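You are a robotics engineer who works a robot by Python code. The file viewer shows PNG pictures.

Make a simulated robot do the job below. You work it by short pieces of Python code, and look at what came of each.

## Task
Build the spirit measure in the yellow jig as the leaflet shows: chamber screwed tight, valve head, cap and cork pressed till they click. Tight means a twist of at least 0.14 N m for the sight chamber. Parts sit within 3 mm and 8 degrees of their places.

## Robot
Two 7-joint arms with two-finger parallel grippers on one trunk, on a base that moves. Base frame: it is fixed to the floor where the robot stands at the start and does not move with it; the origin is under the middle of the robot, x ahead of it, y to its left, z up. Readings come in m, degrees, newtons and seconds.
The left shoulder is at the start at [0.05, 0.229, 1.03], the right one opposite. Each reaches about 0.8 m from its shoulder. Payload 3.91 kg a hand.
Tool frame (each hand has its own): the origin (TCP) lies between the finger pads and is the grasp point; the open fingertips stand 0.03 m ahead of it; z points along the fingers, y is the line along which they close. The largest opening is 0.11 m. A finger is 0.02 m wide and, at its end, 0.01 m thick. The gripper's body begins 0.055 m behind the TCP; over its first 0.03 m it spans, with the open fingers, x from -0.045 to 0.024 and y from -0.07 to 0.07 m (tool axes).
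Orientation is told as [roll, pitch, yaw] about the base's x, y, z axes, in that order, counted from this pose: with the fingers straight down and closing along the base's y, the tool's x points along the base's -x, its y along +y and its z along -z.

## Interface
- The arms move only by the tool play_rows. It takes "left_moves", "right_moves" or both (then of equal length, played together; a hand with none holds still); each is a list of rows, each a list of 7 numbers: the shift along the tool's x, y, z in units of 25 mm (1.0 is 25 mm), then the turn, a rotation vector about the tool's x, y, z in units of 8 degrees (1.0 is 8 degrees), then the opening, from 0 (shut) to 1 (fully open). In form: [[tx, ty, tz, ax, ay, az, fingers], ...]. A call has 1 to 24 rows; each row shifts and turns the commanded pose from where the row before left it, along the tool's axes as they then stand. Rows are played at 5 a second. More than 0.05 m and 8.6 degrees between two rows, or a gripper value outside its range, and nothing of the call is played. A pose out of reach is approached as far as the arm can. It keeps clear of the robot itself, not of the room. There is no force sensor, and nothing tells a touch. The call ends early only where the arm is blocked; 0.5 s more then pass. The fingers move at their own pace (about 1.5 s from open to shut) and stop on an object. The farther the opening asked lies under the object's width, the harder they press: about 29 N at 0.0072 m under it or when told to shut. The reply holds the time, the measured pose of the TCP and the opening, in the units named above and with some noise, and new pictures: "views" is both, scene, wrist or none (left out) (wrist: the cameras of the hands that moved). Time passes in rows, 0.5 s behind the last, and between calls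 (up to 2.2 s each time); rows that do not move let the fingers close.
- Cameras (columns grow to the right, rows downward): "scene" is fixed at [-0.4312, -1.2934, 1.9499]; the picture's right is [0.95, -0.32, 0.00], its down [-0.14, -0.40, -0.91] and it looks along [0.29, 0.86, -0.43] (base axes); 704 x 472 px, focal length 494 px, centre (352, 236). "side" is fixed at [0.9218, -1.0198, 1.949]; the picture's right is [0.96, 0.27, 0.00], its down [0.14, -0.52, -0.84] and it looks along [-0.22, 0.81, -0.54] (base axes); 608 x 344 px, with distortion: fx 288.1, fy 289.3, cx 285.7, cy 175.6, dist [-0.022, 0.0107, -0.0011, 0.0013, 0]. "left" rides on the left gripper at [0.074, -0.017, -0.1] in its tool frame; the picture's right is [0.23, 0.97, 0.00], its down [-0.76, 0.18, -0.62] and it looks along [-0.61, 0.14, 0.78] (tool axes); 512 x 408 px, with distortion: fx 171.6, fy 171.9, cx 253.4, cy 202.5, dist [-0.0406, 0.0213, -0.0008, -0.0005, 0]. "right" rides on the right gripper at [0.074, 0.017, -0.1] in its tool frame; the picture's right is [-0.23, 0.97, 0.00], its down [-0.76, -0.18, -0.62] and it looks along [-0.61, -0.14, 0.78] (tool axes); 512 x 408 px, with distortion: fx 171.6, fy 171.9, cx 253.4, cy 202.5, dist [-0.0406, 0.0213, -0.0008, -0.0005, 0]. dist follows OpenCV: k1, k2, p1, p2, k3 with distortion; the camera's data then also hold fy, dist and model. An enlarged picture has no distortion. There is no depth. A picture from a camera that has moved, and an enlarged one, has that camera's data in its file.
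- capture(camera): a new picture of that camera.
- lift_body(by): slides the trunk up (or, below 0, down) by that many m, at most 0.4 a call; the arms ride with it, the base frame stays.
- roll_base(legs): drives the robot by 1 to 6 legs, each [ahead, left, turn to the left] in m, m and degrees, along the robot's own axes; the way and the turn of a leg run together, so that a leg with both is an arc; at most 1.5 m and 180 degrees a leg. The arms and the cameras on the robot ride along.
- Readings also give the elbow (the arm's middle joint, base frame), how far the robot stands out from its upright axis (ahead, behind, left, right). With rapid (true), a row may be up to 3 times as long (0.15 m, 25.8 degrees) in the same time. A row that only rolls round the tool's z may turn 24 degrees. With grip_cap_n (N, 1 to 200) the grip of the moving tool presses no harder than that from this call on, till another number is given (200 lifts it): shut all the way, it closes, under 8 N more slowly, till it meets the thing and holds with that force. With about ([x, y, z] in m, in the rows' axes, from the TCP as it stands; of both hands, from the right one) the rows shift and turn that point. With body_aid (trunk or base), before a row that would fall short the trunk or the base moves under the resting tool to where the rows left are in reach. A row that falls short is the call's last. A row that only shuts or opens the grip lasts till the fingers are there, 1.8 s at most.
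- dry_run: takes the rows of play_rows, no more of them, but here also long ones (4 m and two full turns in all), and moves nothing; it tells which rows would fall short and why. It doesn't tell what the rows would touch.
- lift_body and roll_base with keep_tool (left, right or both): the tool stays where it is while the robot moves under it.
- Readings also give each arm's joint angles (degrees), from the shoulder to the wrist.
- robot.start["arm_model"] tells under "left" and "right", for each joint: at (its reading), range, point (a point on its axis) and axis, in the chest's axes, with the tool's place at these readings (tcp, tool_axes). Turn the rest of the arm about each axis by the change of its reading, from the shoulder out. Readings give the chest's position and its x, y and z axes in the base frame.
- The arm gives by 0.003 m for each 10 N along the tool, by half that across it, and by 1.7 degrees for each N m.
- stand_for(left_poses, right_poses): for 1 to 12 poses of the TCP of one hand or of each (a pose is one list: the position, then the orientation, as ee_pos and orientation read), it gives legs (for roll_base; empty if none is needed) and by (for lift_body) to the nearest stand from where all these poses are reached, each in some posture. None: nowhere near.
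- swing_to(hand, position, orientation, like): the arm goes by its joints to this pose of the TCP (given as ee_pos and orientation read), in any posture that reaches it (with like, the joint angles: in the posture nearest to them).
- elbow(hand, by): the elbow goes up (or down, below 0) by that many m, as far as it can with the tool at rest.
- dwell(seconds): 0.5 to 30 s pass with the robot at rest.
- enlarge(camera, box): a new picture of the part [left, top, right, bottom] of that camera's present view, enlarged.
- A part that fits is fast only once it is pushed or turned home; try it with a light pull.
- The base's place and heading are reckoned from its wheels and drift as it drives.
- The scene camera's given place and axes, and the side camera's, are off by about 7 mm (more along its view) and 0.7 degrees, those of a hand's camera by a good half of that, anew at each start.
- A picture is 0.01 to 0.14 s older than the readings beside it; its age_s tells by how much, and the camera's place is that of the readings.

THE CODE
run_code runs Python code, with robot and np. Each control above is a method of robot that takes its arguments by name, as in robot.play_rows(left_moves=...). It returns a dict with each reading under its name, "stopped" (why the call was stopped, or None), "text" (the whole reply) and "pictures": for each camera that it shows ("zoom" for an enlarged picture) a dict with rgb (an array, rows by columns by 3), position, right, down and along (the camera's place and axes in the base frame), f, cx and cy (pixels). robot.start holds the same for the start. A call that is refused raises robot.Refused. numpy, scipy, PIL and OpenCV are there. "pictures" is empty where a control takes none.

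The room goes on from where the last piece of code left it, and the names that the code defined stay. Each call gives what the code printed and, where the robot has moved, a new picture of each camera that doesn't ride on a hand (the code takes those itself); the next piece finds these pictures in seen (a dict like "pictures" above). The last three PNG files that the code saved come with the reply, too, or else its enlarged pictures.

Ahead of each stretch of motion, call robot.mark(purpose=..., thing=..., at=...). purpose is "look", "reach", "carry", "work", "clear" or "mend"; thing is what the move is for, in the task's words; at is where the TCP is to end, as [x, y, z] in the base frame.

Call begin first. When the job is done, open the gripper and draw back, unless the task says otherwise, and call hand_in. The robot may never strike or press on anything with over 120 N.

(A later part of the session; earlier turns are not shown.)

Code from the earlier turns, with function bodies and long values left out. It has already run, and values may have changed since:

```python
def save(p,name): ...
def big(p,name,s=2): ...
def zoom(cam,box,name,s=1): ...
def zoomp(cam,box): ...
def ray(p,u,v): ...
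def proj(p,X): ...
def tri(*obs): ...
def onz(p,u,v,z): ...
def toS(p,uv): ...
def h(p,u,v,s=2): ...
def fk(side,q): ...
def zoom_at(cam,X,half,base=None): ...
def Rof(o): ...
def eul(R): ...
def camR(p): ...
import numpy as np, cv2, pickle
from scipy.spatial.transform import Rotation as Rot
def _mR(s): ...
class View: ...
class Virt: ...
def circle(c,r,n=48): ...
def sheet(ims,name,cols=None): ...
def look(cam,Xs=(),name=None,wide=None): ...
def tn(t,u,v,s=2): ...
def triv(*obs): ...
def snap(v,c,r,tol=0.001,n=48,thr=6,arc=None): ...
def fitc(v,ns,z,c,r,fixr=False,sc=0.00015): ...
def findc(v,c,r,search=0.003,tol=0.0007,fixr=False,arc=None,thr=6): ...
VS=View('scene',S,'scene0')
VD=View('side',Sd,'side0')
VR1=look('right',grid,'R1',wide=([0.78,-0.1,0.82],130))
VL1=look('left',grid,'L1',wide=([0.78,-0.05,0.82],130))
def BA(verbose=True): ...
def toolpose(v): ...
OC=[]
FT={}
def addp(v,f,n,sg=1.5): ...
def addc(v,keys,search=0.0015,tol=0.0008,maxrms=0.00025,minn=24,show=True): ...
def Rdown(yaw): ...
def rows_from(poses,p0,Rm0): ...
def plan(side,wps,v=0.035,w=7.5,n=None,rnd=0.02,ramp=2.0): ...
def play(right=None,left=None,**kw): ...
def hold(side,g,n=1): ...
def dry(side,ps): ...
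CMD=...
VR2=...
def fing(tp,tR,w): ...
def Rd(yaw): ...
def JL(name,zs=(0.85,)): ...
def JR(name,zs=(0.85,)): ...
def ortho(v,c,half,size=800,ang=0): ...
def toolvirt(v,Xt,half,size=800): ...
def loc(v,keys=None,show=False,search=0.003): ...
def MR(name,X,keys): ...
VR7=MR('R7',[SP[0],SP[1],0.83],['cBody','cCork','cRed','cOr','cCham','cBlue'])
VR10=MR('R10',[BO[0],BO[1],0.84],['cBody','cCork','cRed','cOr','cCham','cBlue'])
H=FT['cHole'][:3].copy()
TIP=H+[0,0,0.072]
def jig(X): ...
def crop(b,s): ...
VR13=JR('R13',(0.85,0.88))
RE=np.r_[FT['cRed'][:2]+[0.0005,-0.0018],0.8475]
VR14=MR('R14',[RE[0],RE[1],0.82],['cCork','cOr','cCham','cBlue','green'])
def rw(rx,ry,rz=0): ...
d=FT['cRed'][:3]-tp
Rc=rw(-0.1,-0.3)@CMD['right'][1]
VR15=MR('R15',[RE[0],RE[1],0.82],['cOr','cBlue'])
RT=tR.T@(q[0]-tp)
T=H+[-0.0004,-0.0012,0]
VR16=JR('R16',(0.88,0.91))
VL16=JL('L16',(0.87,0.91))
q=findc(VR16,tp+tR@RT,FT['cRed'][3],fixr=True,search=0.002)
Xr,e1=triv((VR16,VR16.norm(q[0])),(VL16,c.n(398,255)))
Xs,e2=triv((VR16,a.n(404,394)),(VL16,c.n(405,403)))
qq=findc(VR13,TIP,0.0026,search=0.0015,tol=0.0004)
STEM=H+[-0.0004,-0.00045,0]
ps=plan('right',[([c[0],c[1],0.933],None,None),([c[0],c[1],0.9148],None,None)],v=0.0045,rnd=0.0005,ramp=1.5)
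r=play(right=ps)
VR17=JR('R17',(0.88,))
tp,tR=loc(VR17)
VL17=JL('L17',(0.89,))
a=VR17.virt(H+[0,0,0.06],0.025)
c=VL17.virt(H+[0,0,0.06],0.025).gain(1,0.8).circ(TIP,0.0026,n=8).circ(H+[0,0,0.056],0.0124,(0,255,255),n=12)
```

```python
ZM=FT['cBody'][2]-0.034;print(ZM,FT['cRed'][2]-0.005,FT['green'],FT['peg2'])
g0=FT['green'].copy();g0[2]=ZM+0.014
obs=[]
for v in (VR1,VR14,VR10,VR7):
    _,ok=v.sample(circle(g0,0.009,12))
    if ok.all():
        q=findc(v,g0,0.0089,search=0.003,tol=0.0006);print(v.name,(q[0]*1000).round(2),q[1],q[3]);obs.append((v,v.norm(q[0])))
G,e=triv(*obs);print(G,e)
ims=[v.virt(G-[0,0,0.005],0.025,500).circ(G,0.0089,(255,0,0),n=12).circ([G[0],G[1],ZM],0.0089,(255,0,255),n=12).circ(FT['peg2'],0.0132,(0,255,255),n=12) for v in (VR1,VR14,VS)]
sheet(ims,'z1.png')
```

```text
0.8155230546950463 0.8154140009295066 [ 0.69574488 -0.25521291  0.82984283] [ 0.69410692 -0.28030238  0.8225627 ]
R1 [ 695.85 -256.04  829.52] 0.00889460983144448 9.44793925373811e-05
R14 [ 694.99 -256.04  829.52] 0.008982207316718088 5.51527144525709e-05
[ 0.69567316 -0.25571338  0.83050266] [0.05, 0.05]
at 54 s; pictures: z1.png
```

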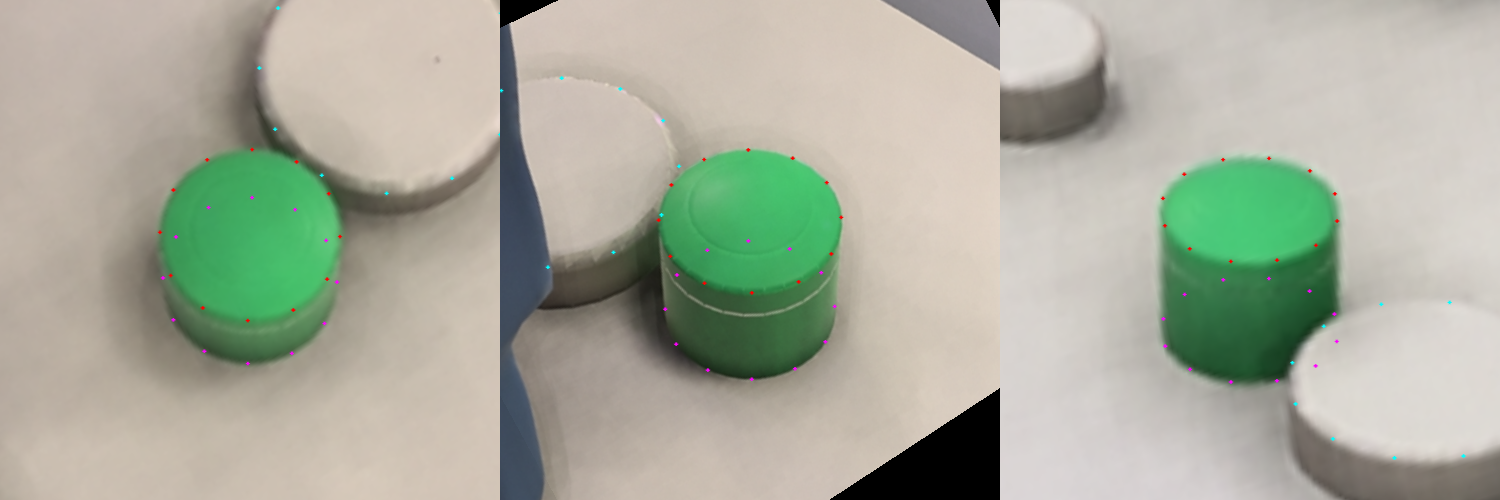

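```python
FT['cGreen']=np.r_[G,0.0089]
c=CMD['right'][0].copy();Rc=CMD['right'][1]
robot.mark(purpose='clear',thing='red seal',at=[c[0],c[1],0.95])
r=play(right=[(c,Rc,0.031)])
GR=np.r_[G[:2]+[0.0011,-0.0019],0.8485]
robot.mark(purpose='reach',thing='valve head',at=list(GR))
FIX=rw(-0.1,-0.15)
ps=plan('right',[([c[0],c[1],0.955],None,None),([GR[0]+0.008,GR[1]+0.025,0.925],Rd(-93.5),0.030),([GR[0],GR[1],0.89],None,None),(GR,None,None)],v=0.036,w=7.8,rnd=0.012,ramp=2.5)
r=play(right=ps)
VR18=MR('R18',[GR[0],GR[1],0.825],['cCork','cOr','cCham','cBlue','peg1'])
tp,tR=loc(VR18,['cGreen','cCork','cOr','cBlue'],show=True)
VL18=JL('L18',(0.87,0.9));loc(VL18)
print('green in tool',(tR.T@(G-tp)*1000).round(2))
a=VR18.virt([GR[0],GR[1],0.825],0.03).circ(G,0.0089,(255,0,255),n=12).dots(fing(tp,tR,0.0312),(255,0,0))
c=VL18.virt(H+[0,0,0.036],0.045).gain(1,0.7).circ(H+[0,0,0.022],0.0124,n=16).circ(H+[0,0,0.061],0.0107,n=16).circ(H+[0,0,0.072],0.0026,n=8)
sheet([a,c],'z1.png')
```

```text
right t 54.3 cmd [823.5  92.7 914.8] [ 2.00e-01  1.00e-01 -1.02e+02] err [-0.1  0.4  1.2] [-0.04 -0.33 -0.2 ] w 0.0316 q [91.2, -2.6, -105.4, 77.8, -85.9, 75.0, -10.0]
right t 58.0 cmd [ 696.8 -257.6  848.5] [  0.2  -0.1 -93.5] err [0.  1.4 2. ] [ 0.11  0.25 -0.1 ] w 0.0304 q [89.6, 61.8, -117.6, 114.5, -102.6, 64.8, -42.9]
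R18 cGreen [-0.2  -0.61] 42 0.12 True
R18 cBlue [-0.49 -0.6 ] 43 0.06 True
R18 2 tool [ 695.63 -255.61  849.28] [ 4.000e-02  5.000e-02 -9.366e+01] minus cmd [-1.15  2.01  0.78] cost 5.0
L18 2 tool [843.83 281.53 903.9 ] [-69.78   0.29   2.15] minus cmd [-0.4   0.37 -0.21] cost 6.1
green in tool [-0.12  0.04 18.78]
at 58 s; pictures: scene, side, z1.png
```

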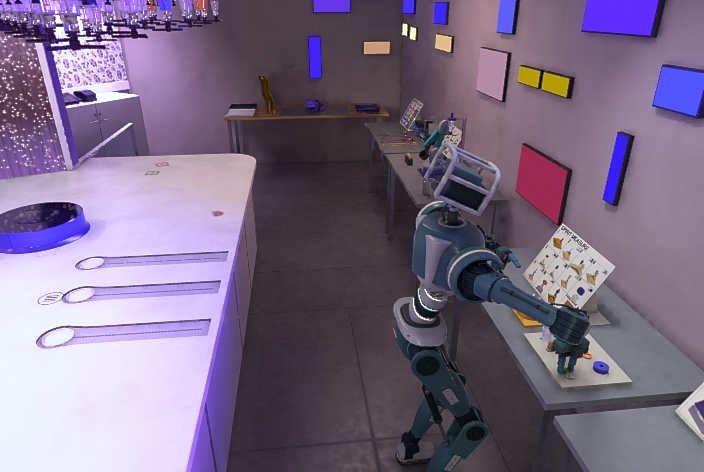

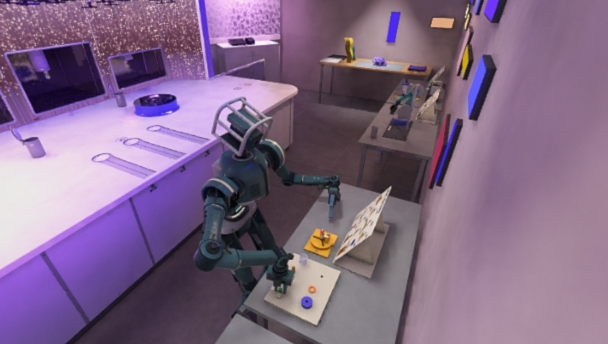

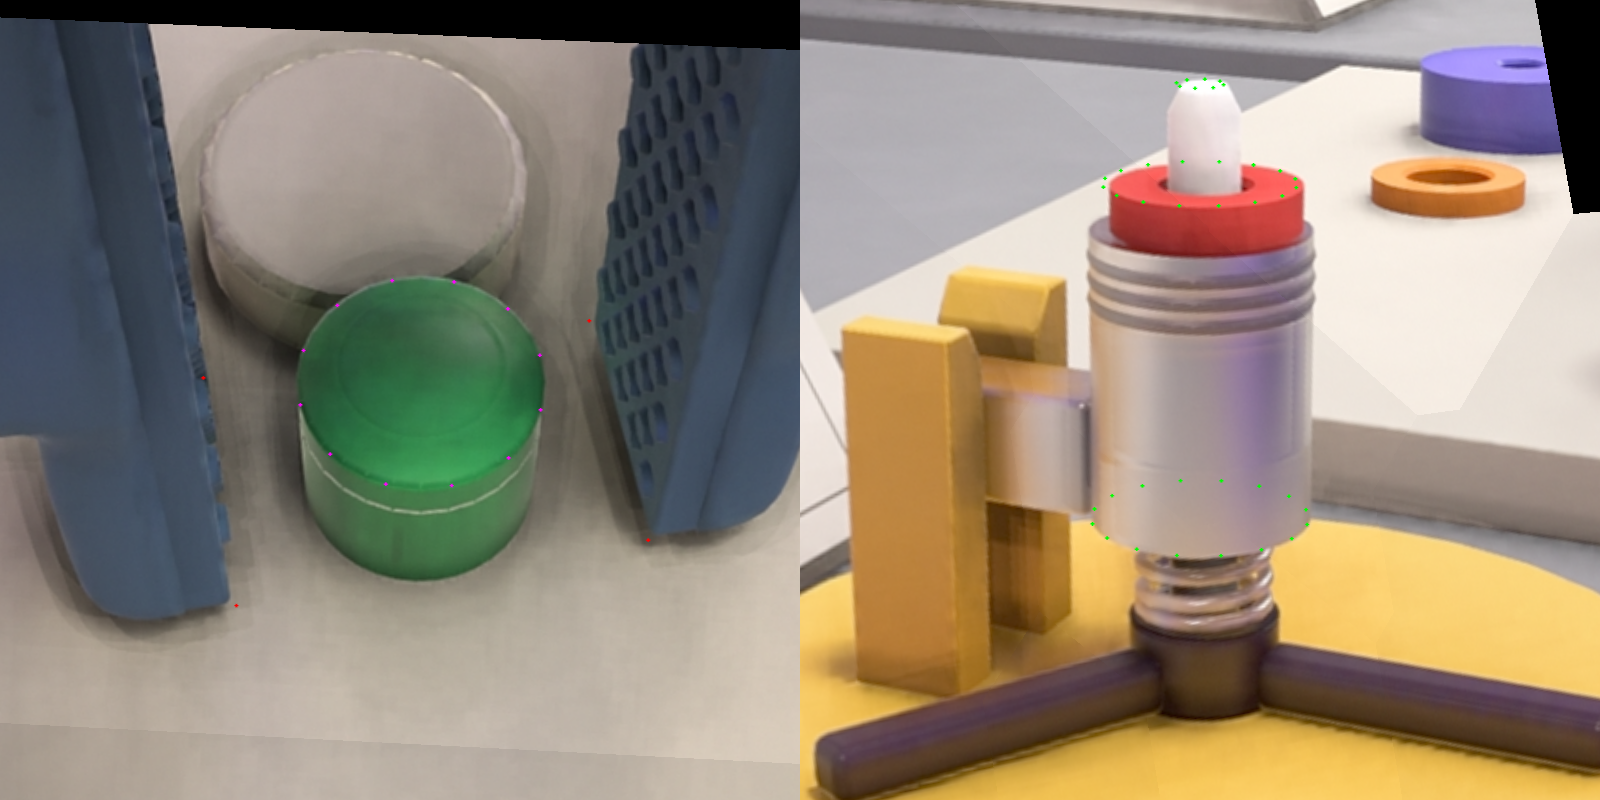

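```python
c=CMD['right'][0].copy();Rc=CMD['right'][1]
r=play(right=[(c,Rc,0.0)],grip_cap_n=30)
assert 0.014<r['right_width']<0.019
T=STEM+[0.0001,-0.0012,0]
robot.mark(purpose='carry',thing='valve head',at=[T[0],T[1],0.924])
RJ=rw(0.04,0.3)@Rdown(-93.5)
ps=plan('right',[([c[0],c[1],0.905],None,None),([c[0]+0.02,c[1]+0.06,0.945],None,None),([T[0],T[1]-0.003,0.955],RJ,None),([T[0],T[1],0.9375],None,None)],v=0.035,rnd=0.012,ramp=3)
r=play(right=ps)
VR19=JR('R19',(0.88,0.92));VR19.grab(H+[0.05,0.03,0]);tp,tR=loc(VR19,show=True)
VL19=JL('L19',(0.87,0.91));loc(VL19)
GT=np.array([-0.0001,0,0.01878])
q=findc(VR19,tp+tR@GT,0.0089,fixr=True,search=0.002);print((q[0]-STEM)*1000,tR.T@(q[0]-tp)*1000,q[3])
TIP=STEM+[0,0,0.0718]
a=VR19.virt(TIP,0.025).circ(TIP,0.0026,n=8).circ(q[0],q[1],(0,255,255),n=12).circ(STEM+[0,0,0.056],0.0124,(255,0,255),n=12)
c=VL19.virt(TIP,0.025).gain(1,0.8).circ(TIP,0.0026,n=8).circ(q[0],q[1],(0,255,255),n=12).circ(q[0]-[0,0,0.015],q[1],(0,255,255),n=12)
sheet([a,c],'z1.png')
```

```text
right t 58.7 cmd [ 696.8 -257.6  848.5] [  0.2  -0.1 -93.5] err [0.  1.4 2. ] [ 0.11  0.25 -0.1 ] w 0.0173 q [89.6, 61.8, -117.6, 114.5, -102.6, 64.8, -42.9]
right t 62.4 cmd [824.1  92.6 937.5] [ -0.3   0.  -93.5] err [0.7 1.  1.2] [-0.03 -0.2  -0.1 ] w 0.0173 q [92.8, -2.0, -102.9, 78.3, -84.5, 77.8, -19.1]
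R19 cScrew [ 2.95 -0.85] 9 0.18 False
R19 cScrew2 [-0.76  2.14] 20 0.03 False
R19 cDisc [-0.84  2.15] 31 0.06 True
R19 1 tool [823.94  93.07 938.5 ] [ 4.000e-02  8.000e-02 -9.373e+01] minus cmd [-0.18  0.44  1.  ] cost 3.8
L19 2 tool [843.97 281.38 904.02] [-69.72   0.31   2.14] minus cmd [-0.26  0.23 -0.08] cost 7.0
[-0.09371761 -0.89187952 90.12508968] [-1.56645645e-01 -1.48944297e-02  1.87799102e+01] 3.759374536263111e-05
at 62 s; pictures: scene, side, z1.png
```

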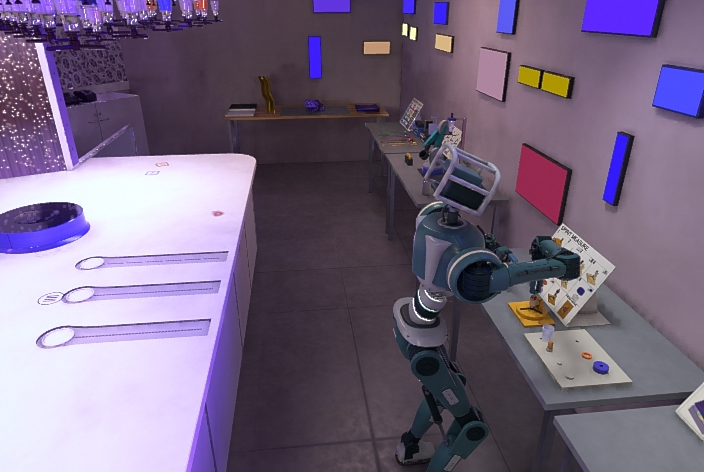

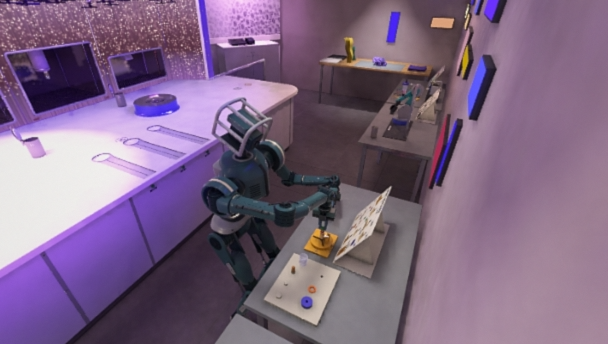

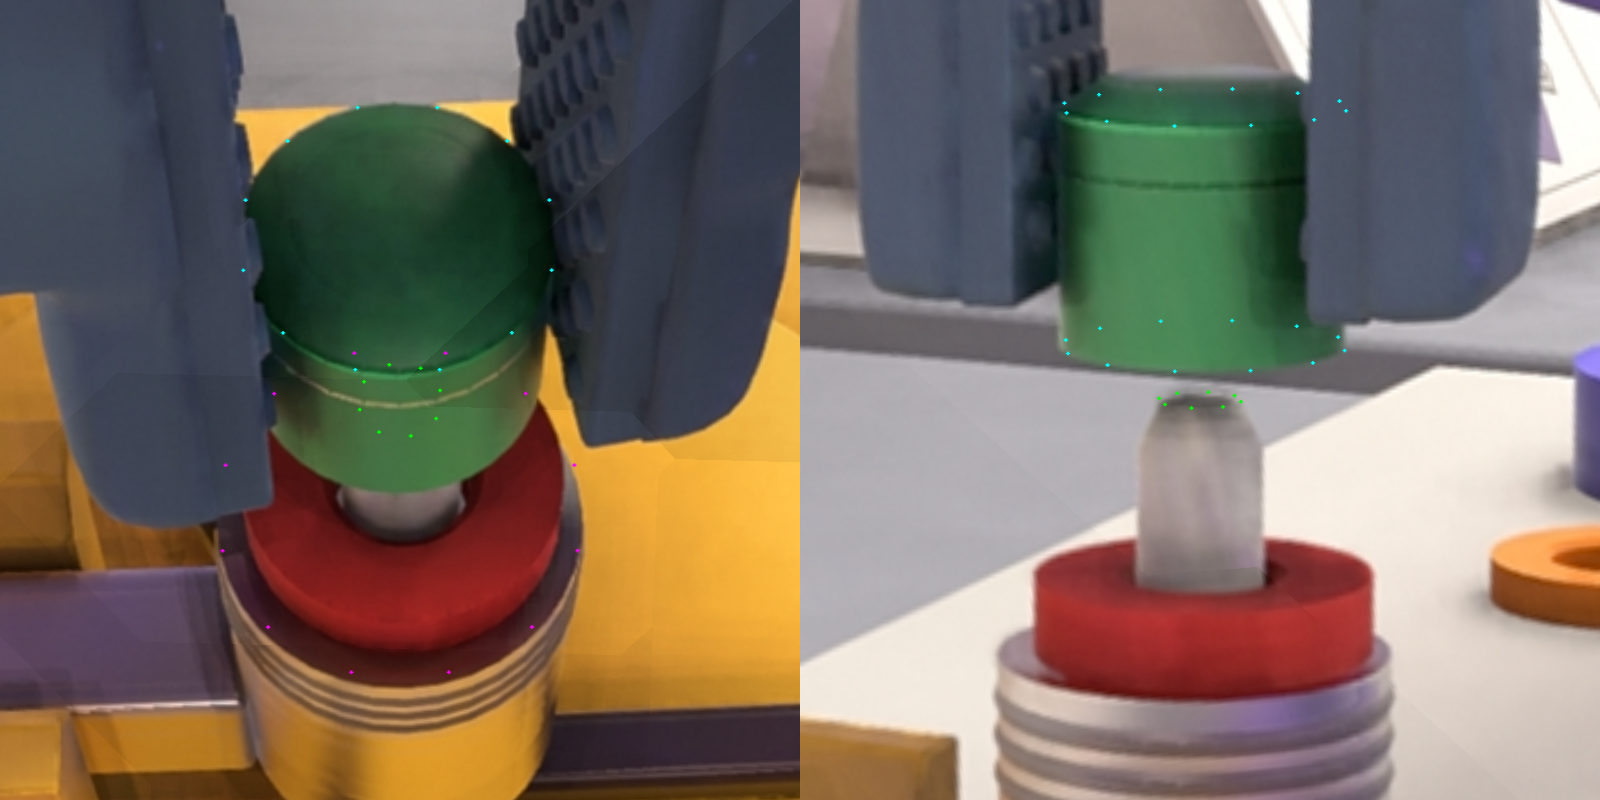

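```python
for v in (VR16,VR17,VR19):
    qb=findc(v,STEM+[0,0,0.056],0.0124,fixr=True,search=0.0015,tol=0.0004,arc=(10,160));print(v.name,((qb[0]-STEM)*1000).round(2),qb[3],len(qb[2]))
qq=findc(VR17,TIP,0.00247,search=0.001,tol=0.0003,fixr=True);print((qq[0]-STEM)*1000,qq[3])
for v in (VR17,VR19):
    qb=findc(v,STEM+[0,0,0.0608],0.0107,fixr=True,search=0.0015,tol=0.0004,arc=(10,160));print(v.name,'red',((qb[0]-STEM)*1000).round(2),qb[3],len(qb[2]))
```

```text
R16 [ 0.23  0.64 56.  ] 3.267165817689846e-05 47
R17 [ 0.17  0.56 56.  ] 2.6801571130324745e-05 39
R19 [ 0.2   0.66 56.  ] 2.4954427284203698e-05 46
[-0.13832571 -0.10375682 71.8       ] 2.7464135894000937e-05
R17 red [ 0.52  1.67 60.8 ] 4.20419250926672e-05 37
R19 red [ 0.3   1.65 60.8 ] 7.793815001016291e-05 47
at 62 s; pictures: none, as the robot has not moved
```

```python
c=CMD['right'][0]+[0.0003,0.00095,0]
robot.mark(purpose='work',thing='valve head (press till it clicks)',at=[c[0],c[1],0.9235])
ps=plan('right',[([c[0],c[1],0.936],None,None),([c[0],c[1],0.918],None,None)],v=0.0035,rnd=0.0005,ramp=1.5)
r=play(right=ps)
VR20=JR('R20',(0.88,));tp,tR=loc(VR20)
VL20=JL('L20',(0.89,));loc(VL20)
q=findc(VR20,tp+tR@GT,0.0089,fixr=True,search=0.002);print((q[0]-STEM)*1000,tR.T@(q[0]-tp)*1000,q[3])
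def LV(v,z=0.05,half=0.035,g=0.8): return v.virt(STEM+[0,0,z],half).gain(1,g)
a=VR20.virt(STEM+[0,0,0.065],0.025)
c=LV(VL20).circ(STEM+[0,0,0.0608],0.0089,(0,255,255),n=12).circ(STEM+[0,0,0.0758],0.0089,(0,255,255),n=12).circ(H+[0,0,0.022],0.0124,n=16)
sheet([a,c],'z1.png')
```

```text
right t 64.3 cmd [824.4  93.6 918. ] [ -0.3   0.  -93.5] err [-0.9 -1.1  5.4] [-0.04 -0.3  -0.1 ] w 0.0173 q [91.3, -2.6, -104.0, 77.3, -85.6, 76.6, -19.2]
R20 2 tool [824.31  94.15 924.01] [ 1.10e-01  6.00e-02 -9.37e+01] minus cmd [-0.12  0.57  6.01] cost 4.4
L20 2 tool [843.41 281.27 904.43] [-69.71   0.25   2.14] minus cmd [-0.83  0.12  0.32] cost 8.4
[ 0.26838167  0.2095519  75.63611314] [-0.13053907 -0.04172353 18.77988859] 9.951344185485508e-05
at 64 s; pictures: scene, side, z1.png
```

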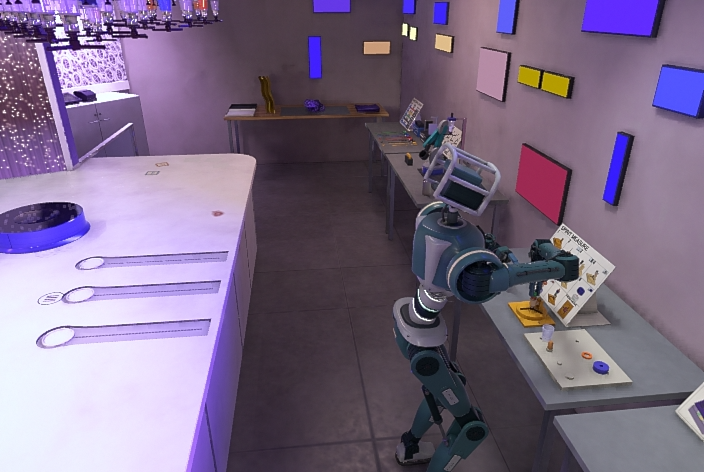

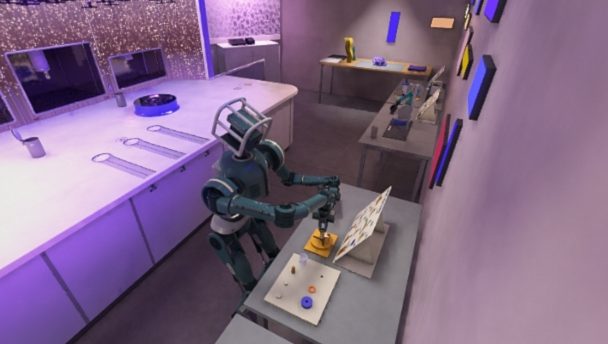

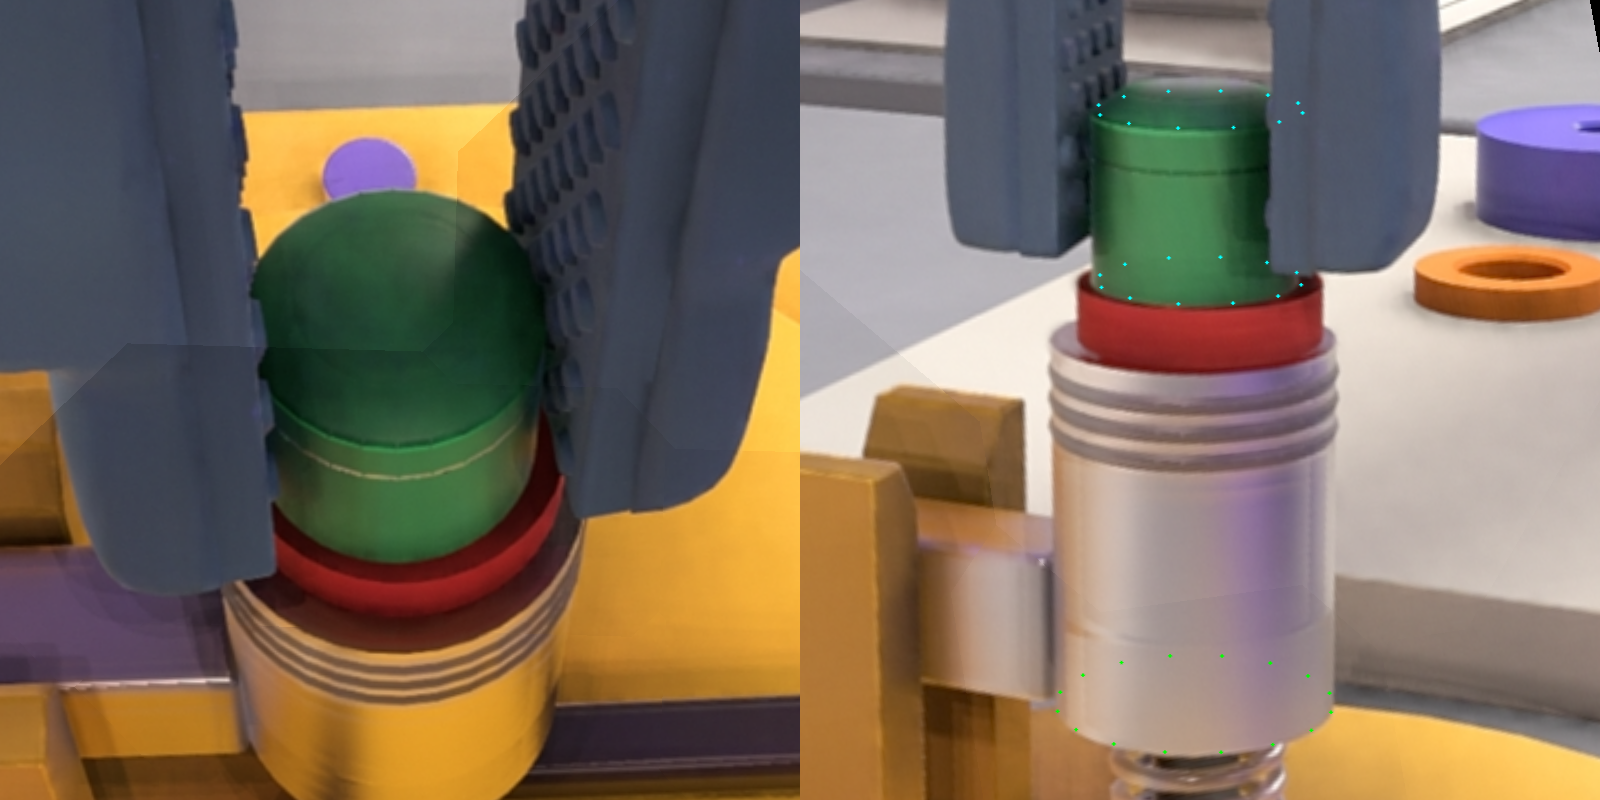

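```python
c=CMD['right'][0].copy();Rc=CMD['right'][1]
def zs(zl,g=0.0): return [(np.array([c[0],c[1],z]),Rc,g) for z in zl]
r=play(right=zs([0.9165,0.9155,0.9155,0.919,0.9225,0.925,0.9265]))
VR21=JR('R21',(0.88,));tp,tR=loc(VR21)
VL21=JL('L21',(0.89,));loc(VL21)
def stackview(v,z=0.04,half=0.048):
    return LV(v,z,half,0.75).circ(STEM+[0,0,0.0758],0.0089,(0,255,255),n=12).circ(H+[0,0,0.022],0.0124,n=16).circ(STEM+[0,0,0.010],0.0088,n=16)
sheet([stackview(VL20),stackview(VL21)],'z1.png')
```

```text
right t 66.0 cmd [824.4  93.6 926.5] [ -0.3   0.  -93.5] err [0.6 0.5 1.6] [ 0.08 -0.01 -0.1 ] w 0.0173 q [91.6, -2.4, -103.5, 77.4, -85.1, 77.1, -19.4]
R21 2 tool [824.09  94.35 927.7 ] [ -0.21   0.11 -93.69] minus cmd [-0.33  0.77  1.2 ] cost 5.2
L21 2 tool [843.95 281.46 904.27] [-69.76   0.3    2.13] minus cmd [-0.29  0.3   0.16] cost 6.5
at 66 s; pictures: scene, side, z1.png
```

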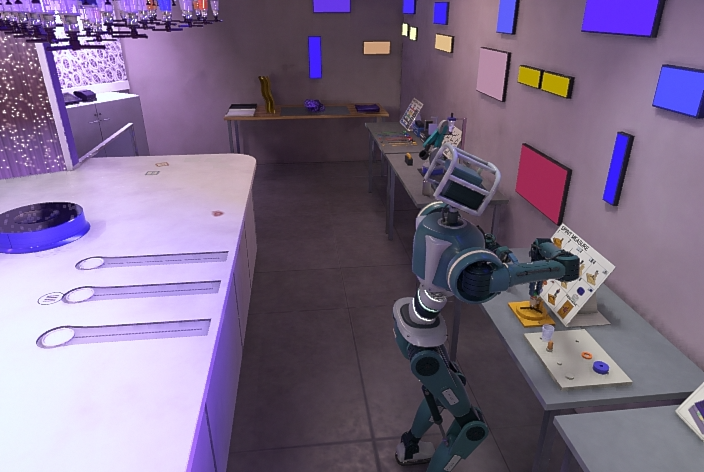

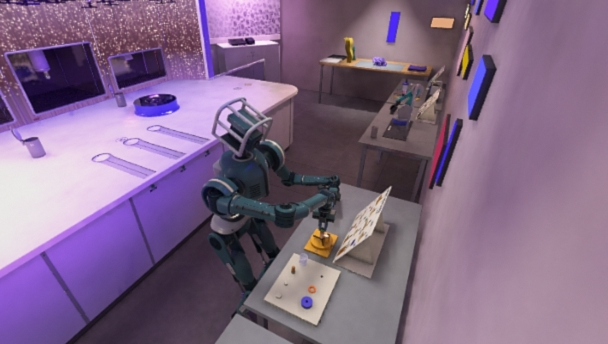

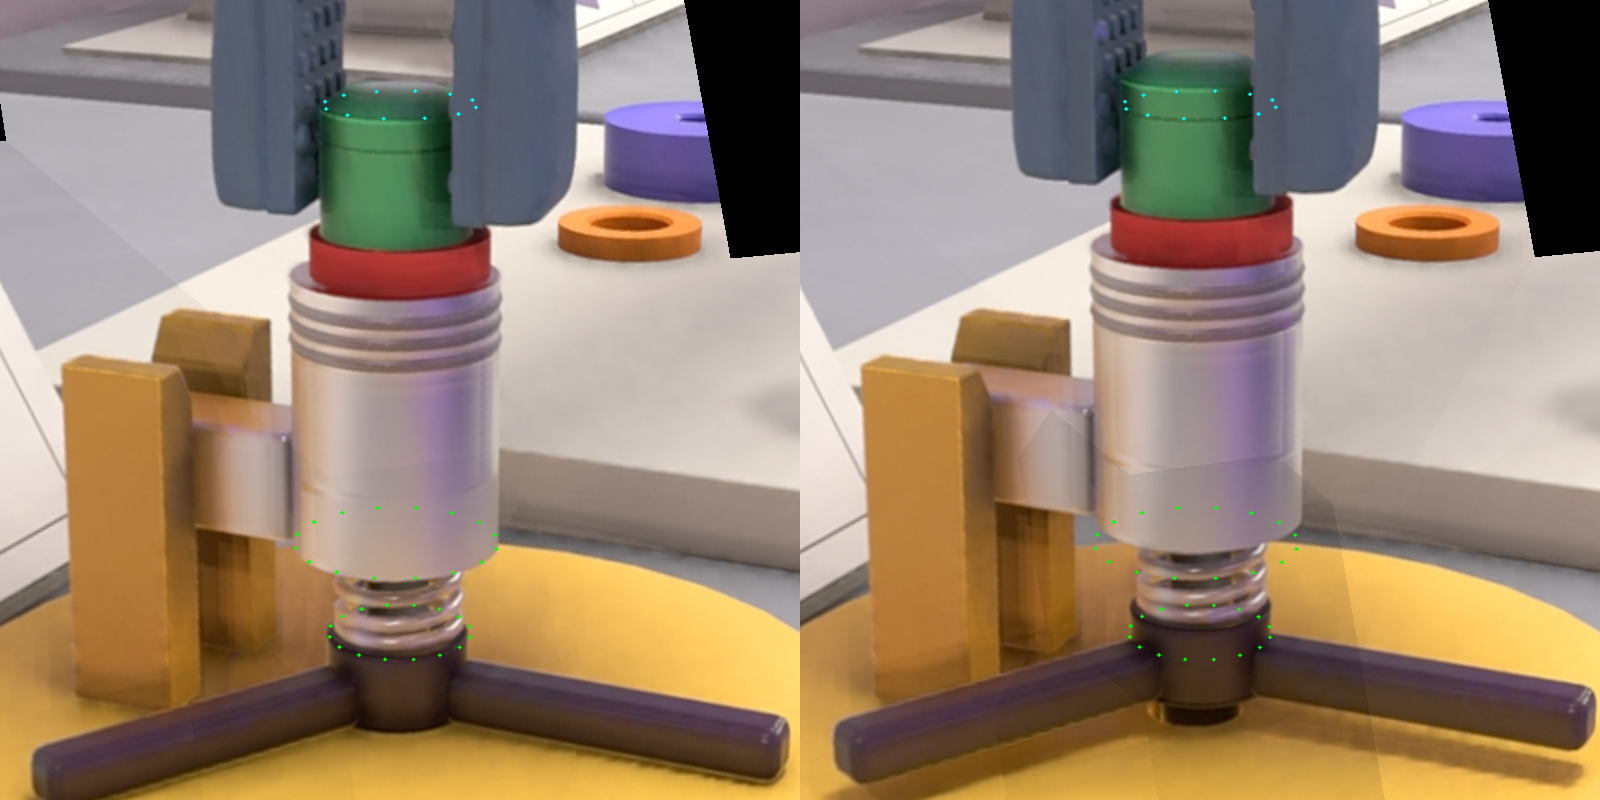

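```python
ch=FT['chambertop'].copy();obs=[]
for v in (VR1,VR2,VR7,VR10,VL1,VS,VD):
    _,ok=v.sample(circle(ch,0.0212,12))
    if ok.sum()>=10:
        q=findc(v,ch,0.0212,search=0.002,tol=0.0005,thr=3)
        if q: print(v.name,(q[0]*1000).round(2),round(q[1]*1000,2),round(q[3]*1000,2),len(q[2]));obs.append((v,v.norm(q[0])))
CH,e=triv(*[o for o in obs if o[0].cam in('right','left')]);print(CH,e)
VL21.grab(CH-[0,0,0.025],25)
ims=[v.virt(CH-[0,0,0.025],0.04,800).gain(1,2).circ(CH,0.0212,(255,0,0),n=16).circ([CH[0],CH[1],ZM],0.0162,(255,0,255),n=12) for v in (VL21,VL1)]
sheet(ims,'z1.png')
```

```text
R1 [762.25 -77.95 866.17] 21.13 0.04 39
L1 [761.88 -78.88 866.17] 21.06 0.16 45
scene0 [762.51 -76.97 866.17] 21.03 0.15 43
side0 [761.34 -77.34 866.17] 20.72 0.15 44
[ 0.76178923 -0.07815031  0.86725965] [0.05, 0.05]
at 66 s; pictures: z1.png
```

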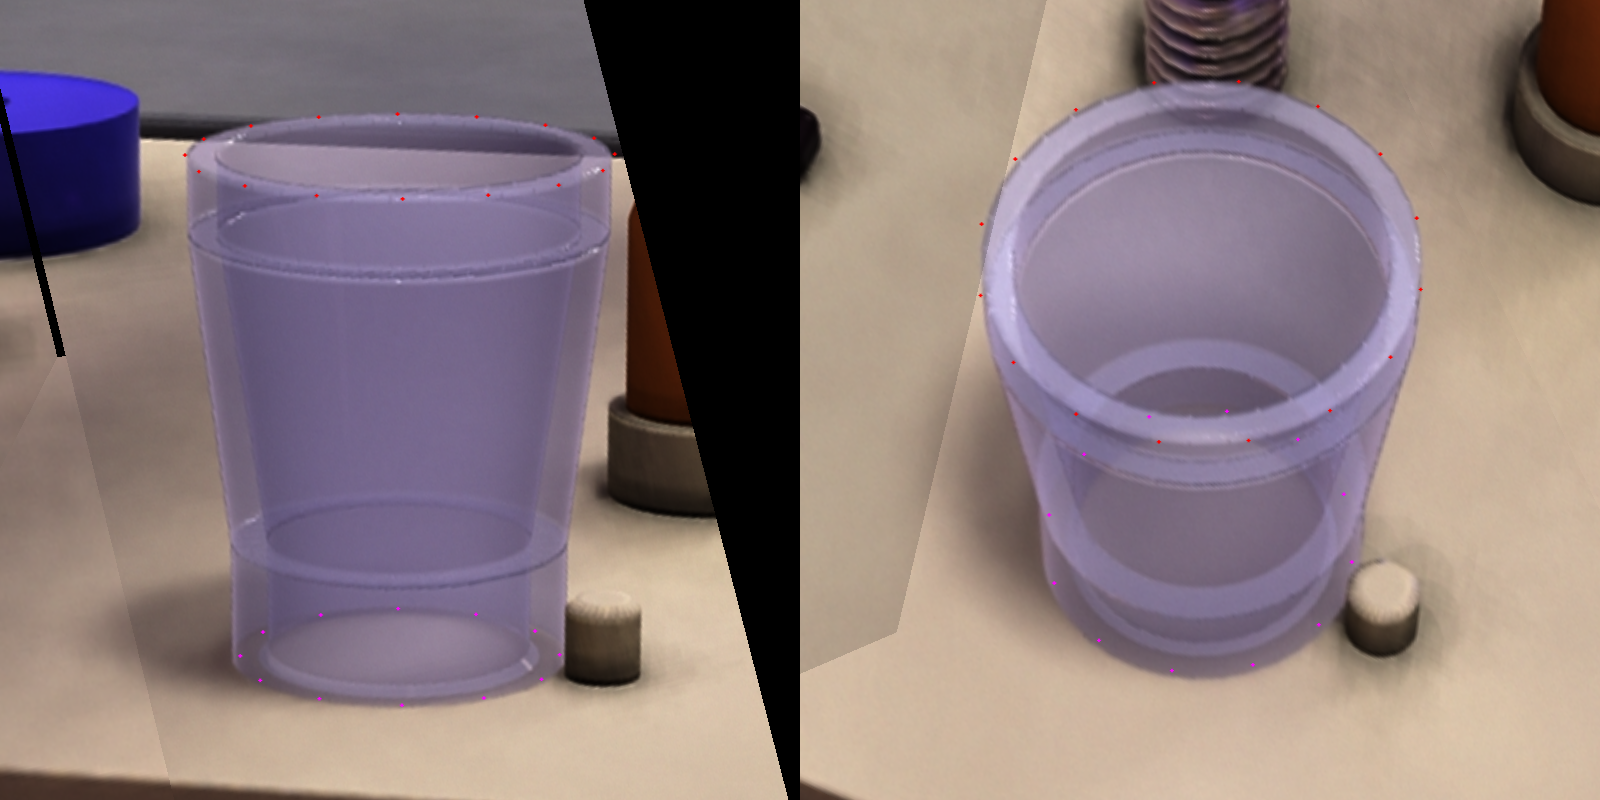

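```python
FT['cCham']=np.r_[CH,0.021]
OC[:]=[o for o in OC if o[1]!='cCham']
c=CMD['right'][0].copy();Rc=CMD['right'][1]
robot.mark(purpose='clear',thing='valve head',at=[c[0],c[1],0.955])
r=play(right=zs([0.9245,0.9228])+zs([0.9228],0.032))
CP=np.r_[CH[:2]+[-0.0003,-0.0014],0.8787]
robot.mark(purpose='reach',thing='sight chamber',at=list(CP))
FIX=rw(-0.1,0.05)
ps=plan('right',[([c[0],c[1],0.955],None,None),([CP[0]+0.004,CP[1]+0.01,0.935],Rd(-26),0.06),([CP[0],CP[1],0.905],Rd(-20),None),(CP,None,None)],v=0.03,w=8,rnd=0.01,ramp=2)
print(len(ps));r=play(right=ps)
VR22=MR('R22',CH,['cCork','cOr','cBlue']);VR22.grab(CH+[0.012,0,0]);VR22.grab(CH-[0.012,0,0]);VR22.grab(FT['cScrew'][:3])
tp,tR=loc(VR22,['cCham','cCork','cOr','cBlue','cScrew'],show=True)
VL22=JL('L22',(0.87,0.9));loc(VL22)
print('chamber in tool',(tR.T@(CH-tp)*1000).round(2))
a=VR22.virt(CH-[0,0,0.015],0.045).circ(CH,0.021,(255,0,255),n=12).dots(fing(tp,tR,0.0612),(255,0,0))
sheet([a,stackview(VL22)],'z1.png')
```

```text
right t 66.9 cmd [824.4  93.6 922.8] [ -0.3   0.  -93.5] err [1.2 1.1 0.5] [ 0.08 -0.01 -0.1 ] w 0.032 q [91.2, -2.5, -103.8, 77.3, -85.3, 76.8, -19.4]
14
right t 70.1 cmd [761.5 -79.6 878.7] [ -0.1   0.  -20. ] err [-0.2  0.6  0.6] [ 0.07 -0.14  0.  ] w 0.0599 q [89.3, 29.9, -109.6, 106.6, -96.6, 71.1, -94.2]
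R22 cCham [ 0.02 -1.15] 37 0.07 True
R22 cCork [ 0.13 -1.34] 46 0.11 True
R22 cOr none
R22 cBlue none
R22 cScrew [ 0.11 -1.04] 47 0.08 True
R22 3 tool [760.65 -77.97 879.27] [  0.05   0.09 -20.08] minus cmd [-0.84  1.58  0.57] cost 7.1
L22 2 tool [843.83 281.53 904.07] [-69.76   0.3    2.15] minus cmd [-0.4   0.37 -0.03] cost 6.4
chamber in tool [-1.15  0.21 12.01]
at 70 s; pictures: scene, side, z1.png
```

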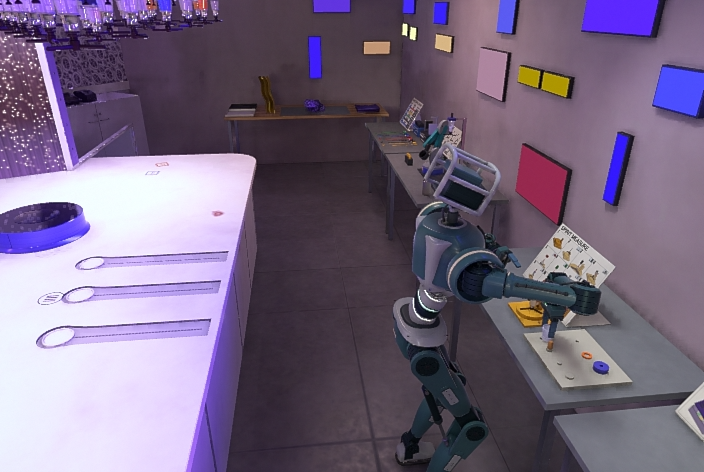

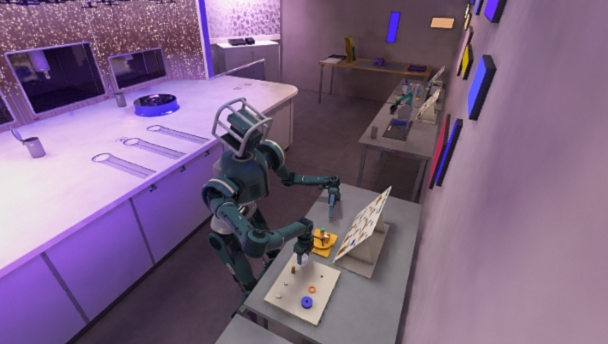

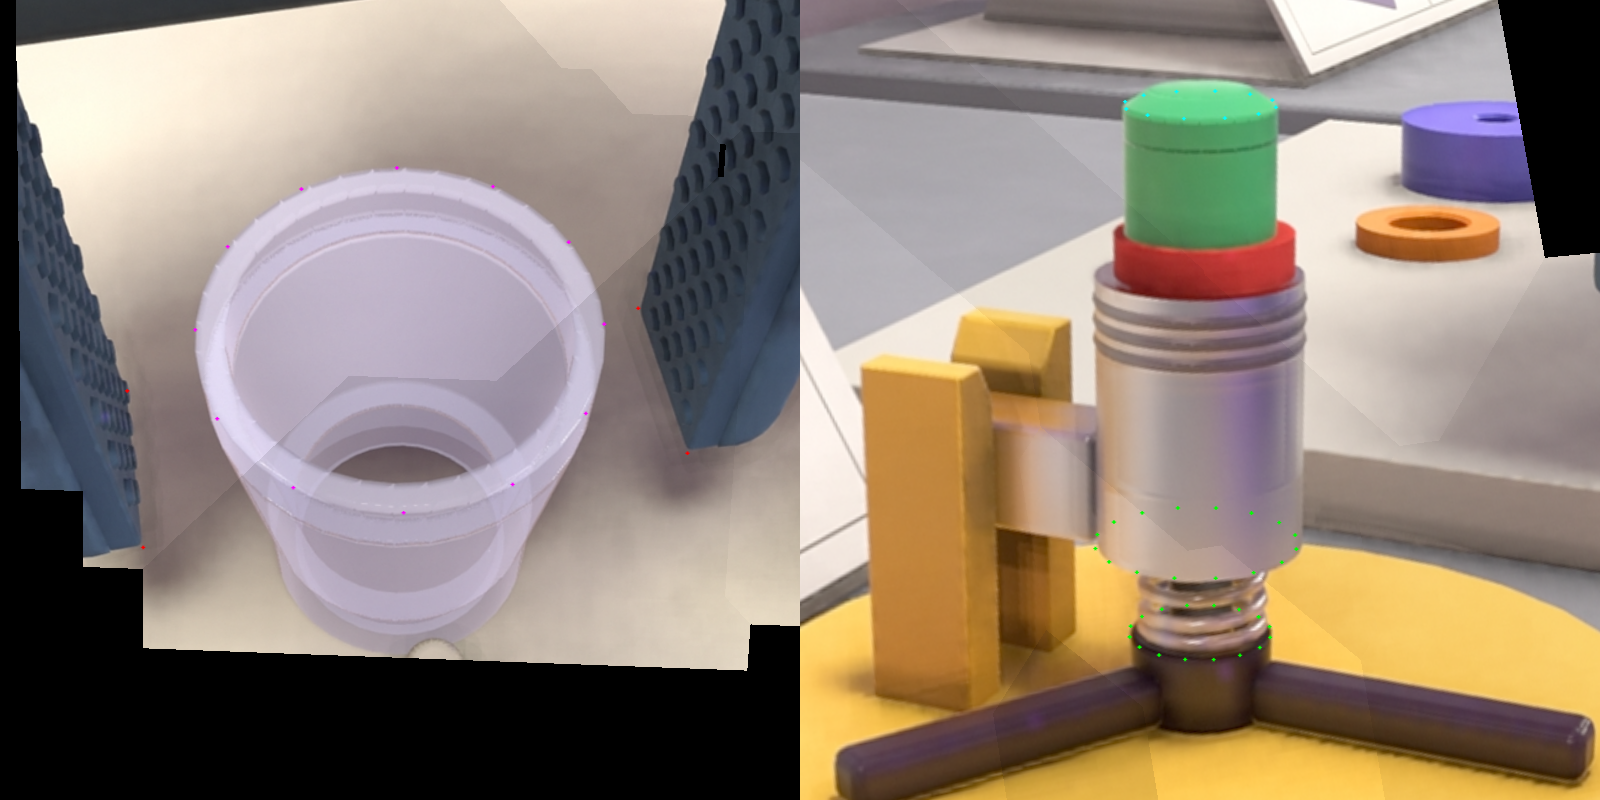

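```python
d=CH-tp
c=CMD['right'][0]+[d[0],d[1],0];Rc=CMD['right'][1]
r=play(right=[(c,Rc,0.05),(c,Rc,0.0)],grip_cap_n=12)
VR23=MR('R23',CH,['cCork']);VR23.grab(CH+[0.012,0,0]);VR23.grab(CH-[0.012,0,0]);VR23.grab(FT['cScrew'][:3])
tp,tR=loc(VR23,['cCork','cScrew'])
q=findc(VR23,CH,0.021,fixr=True,search=0.002,tol=0.0005,thr=3);CT=tR.T@(q[0]-tp);print('chamber in tool',(CT*1000).round(2),q[3])
assert 0.038<r['right_width']<0.044
BODY=STEM+[0.0002,0.0005,0]
T=BODY+[-0.0003,-0.001,0]
robot.mark(purpose='carry',thing='sight chamber',at=[T[0],T[1],0.942])
FIX=rw(0,0)
ps=plan('right',[([c[0],c[1],0.92],Rd(-14),None),([c[0]+0.01,c[1]+0.03,0.985],Rd(8),None),([T[0],T[1]-0.002,0.992],Rd(46),None),([T[0],T[1],0.96],Rd(52),None)],v=0.03,w=7.5,rnd=0.008,ramp=2.5)
print(len(ps));dry('right',ps)
for p_,_,_ in ps[-7:]: print(((p_-T)*1000).round(1))
```

```text
right t 71.6 cmd [762.6 -79.7 878.7] [ -0.1   0.  -20. ] err [0.5 0.8 0.3] [ 0.07 -0.14  0.  ] w 0.0408 q [89.3, 29.9, -109.6, 106.4, -96.5, 71.1, -94.4]
R23 2 tool [761.59 -78.09 879.38] [  0.03   0.06 -20.1 ] minus cmd [-1.04  1.64  0.68] cost 4.8
chamber in tool [-0.09 -0.05 12.12] 0.00014000134253118763
13
every row is in reach
[ -37.1 -103.9  157.3]
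[-27.1 -76.5 158.7]
[-17.1 -49.1 160.1]
[ -7.1 -21.6 161.4]
[ -0.   -1.5 154. ]
[ -0.   -0.4 136.3]
[ -0.   -0.  130.4]
at 72 s; pictures: scene, side, 519_zoom.png, 520_zoom.png, 521_zoom.png
```

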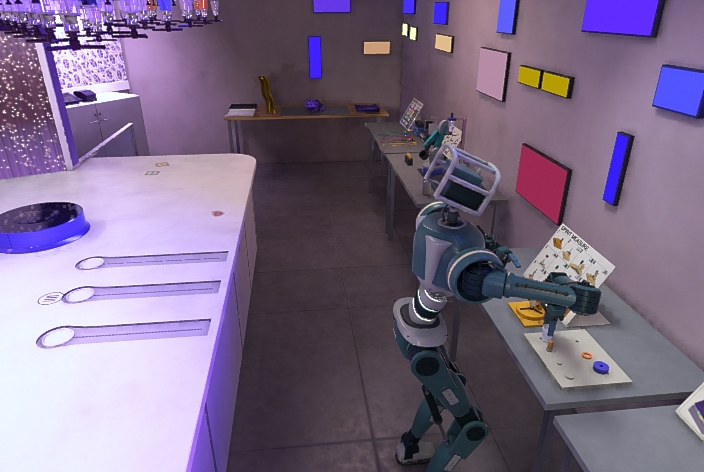

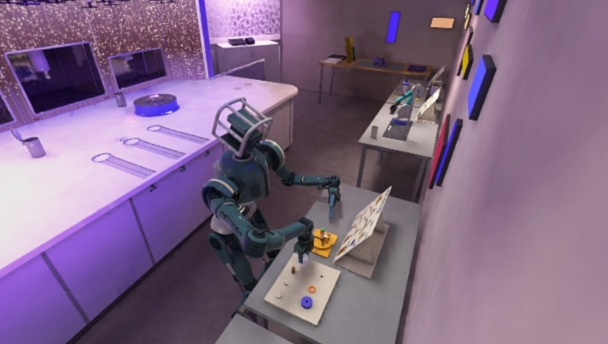

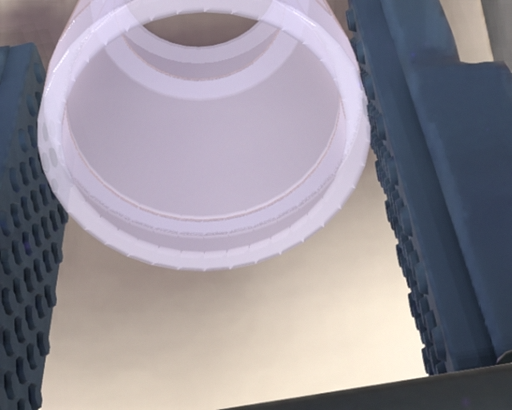

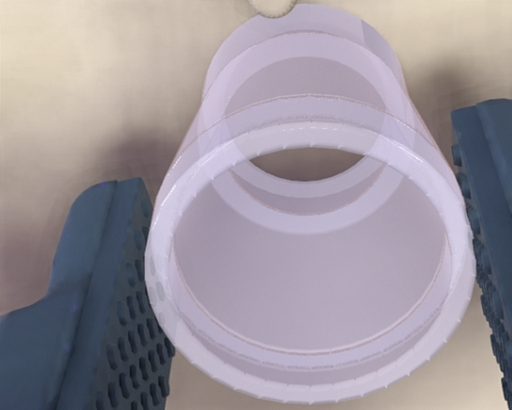

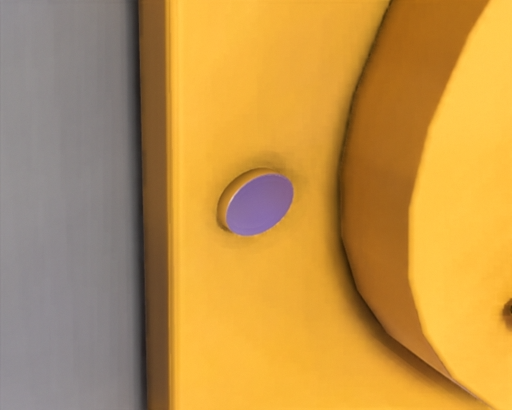

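```python
ps=plan('right',[([c[0],c[1],0.92],Rd(-14),None),([c[0]+0.01,c[1]+0.03,0.985],Rd(8),None),([T[0],T[1]-0.001,0.995],Rd(48),None),([T[0],T[1],0.967],Rd(52),None)],v=0.028,w=7.5,rnd=0.008,ramp=3)
r=play(right=ps);print(r['text'])
def JR2(name,zs_):
    v=JR(name,zs_);v.grab(H+[0.05,0.03,0]);v.grab(H+[0.05,-0.04,0]);return v
VR24=JR2('R24',(0.90,0.95));tp,tR=loc(VR24,show=True)
VL24=JL('L24',(0.87,0.91,0.945));loc(VL24)
q=findc(VR24,tp+tR@CT,0.021,fixr=True,search=0.002,tol=0.0005,thr=3);print((q[0]-BODY)*1000,tR.T@(q[0]-tp)*1000,q[3])
cb=tp+tR@(CT+[0,0,0.0518])
a=VR24.virt(BODY+[0,0,0.09],0.04).circ(q[0],0.021,(0,255,255),n=12).circ(cb,0.0167,(0,255,255),n=16).circ(BODY+[0,0,0.056],0.0124,(255,0,255),n=12)
c=VL24.virt(BODY+[0,0,0.09],0.045).gain(1,1).circ(q[0],0.021,(0,255,255),n=12).circ(cb,0.0167,(0,255,255),n=16).circ(BODY+[0,0,0.056],0.0124,(255,0,255),n=12)
sheet([a,c],'z1.png')
```

```text
right t 74.8 cmd [823.9  93.3 967. ] [ 0.  0. 52.] err [0.8 0.1 1.5] [ 0.05 -0.42 -0.1 ] w 0.041 q [94.3, -1.2, -99.1, 79.4, -84.4, 81.6, -164.0]
time_s: 74.8
left_ee_pos: [0.8437, 0.2825, 0.9042]
left_orientation: [-69.8, 0.0, 2.2]
left_width: 0.1101
left_joint angles: [1.1, 33.6, 11.4, 95.6, -78.0, 87.0, -165.8]
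left_elbow: [0.5397, 0.4767, 0.9251]
right_ee_pos: [0.8247, 0.0934, 0.9685]
right_orientation: [-0.3, -0.3, 51.9]
right_width: 0.041
right_joint angles: [94.3, -1.2, -99.1, 79.4, -84.4, 81.6, -164.0]
right_elbow: [0.6908, -0.1752, 1.1987]
right joints allow a turn about the tool's z of: [350.0, 0.0]
trunk travel left (down, up): [-0.4, 0.103]
robot x, y, heading: [0.3873, 0.0993, -12.2]
stands out: [0.492, 0.295, 0.497, 0.295]
chest position: [0.3838, 0.099, 1.1796]
chest axes: [[0.9779, -0.209, 0.0], [0.209, 0.9779, 0.0001], [0.0, -0.0001, 1.0]]
R24 cScrew [ 0.51 -0.99] 48 0.11 True
R24 cScrew2 [1.94 1.28] 13 0.15 False
R24 cDisc [ 0.62 -1.12] 33 0.09 True
R24 2 tool [822.94  94.07 968.47] [-0.38 -0.17 51.82] minus cmd [-0.99  0.74  1.47] cost 7.2
L24 2 tool [843.83 281.43 904.03] [-69.76   0.29   2.14] minus cmd [-0.4   0.27 -0.07] cost 6.0
[ -1.15762819  -0.27788272 126.75803392] [-0.02996785 -0.03153852 12.11655847] 0.00015497453050299776
at 75 s; pictures: scene, side, z1.png
```

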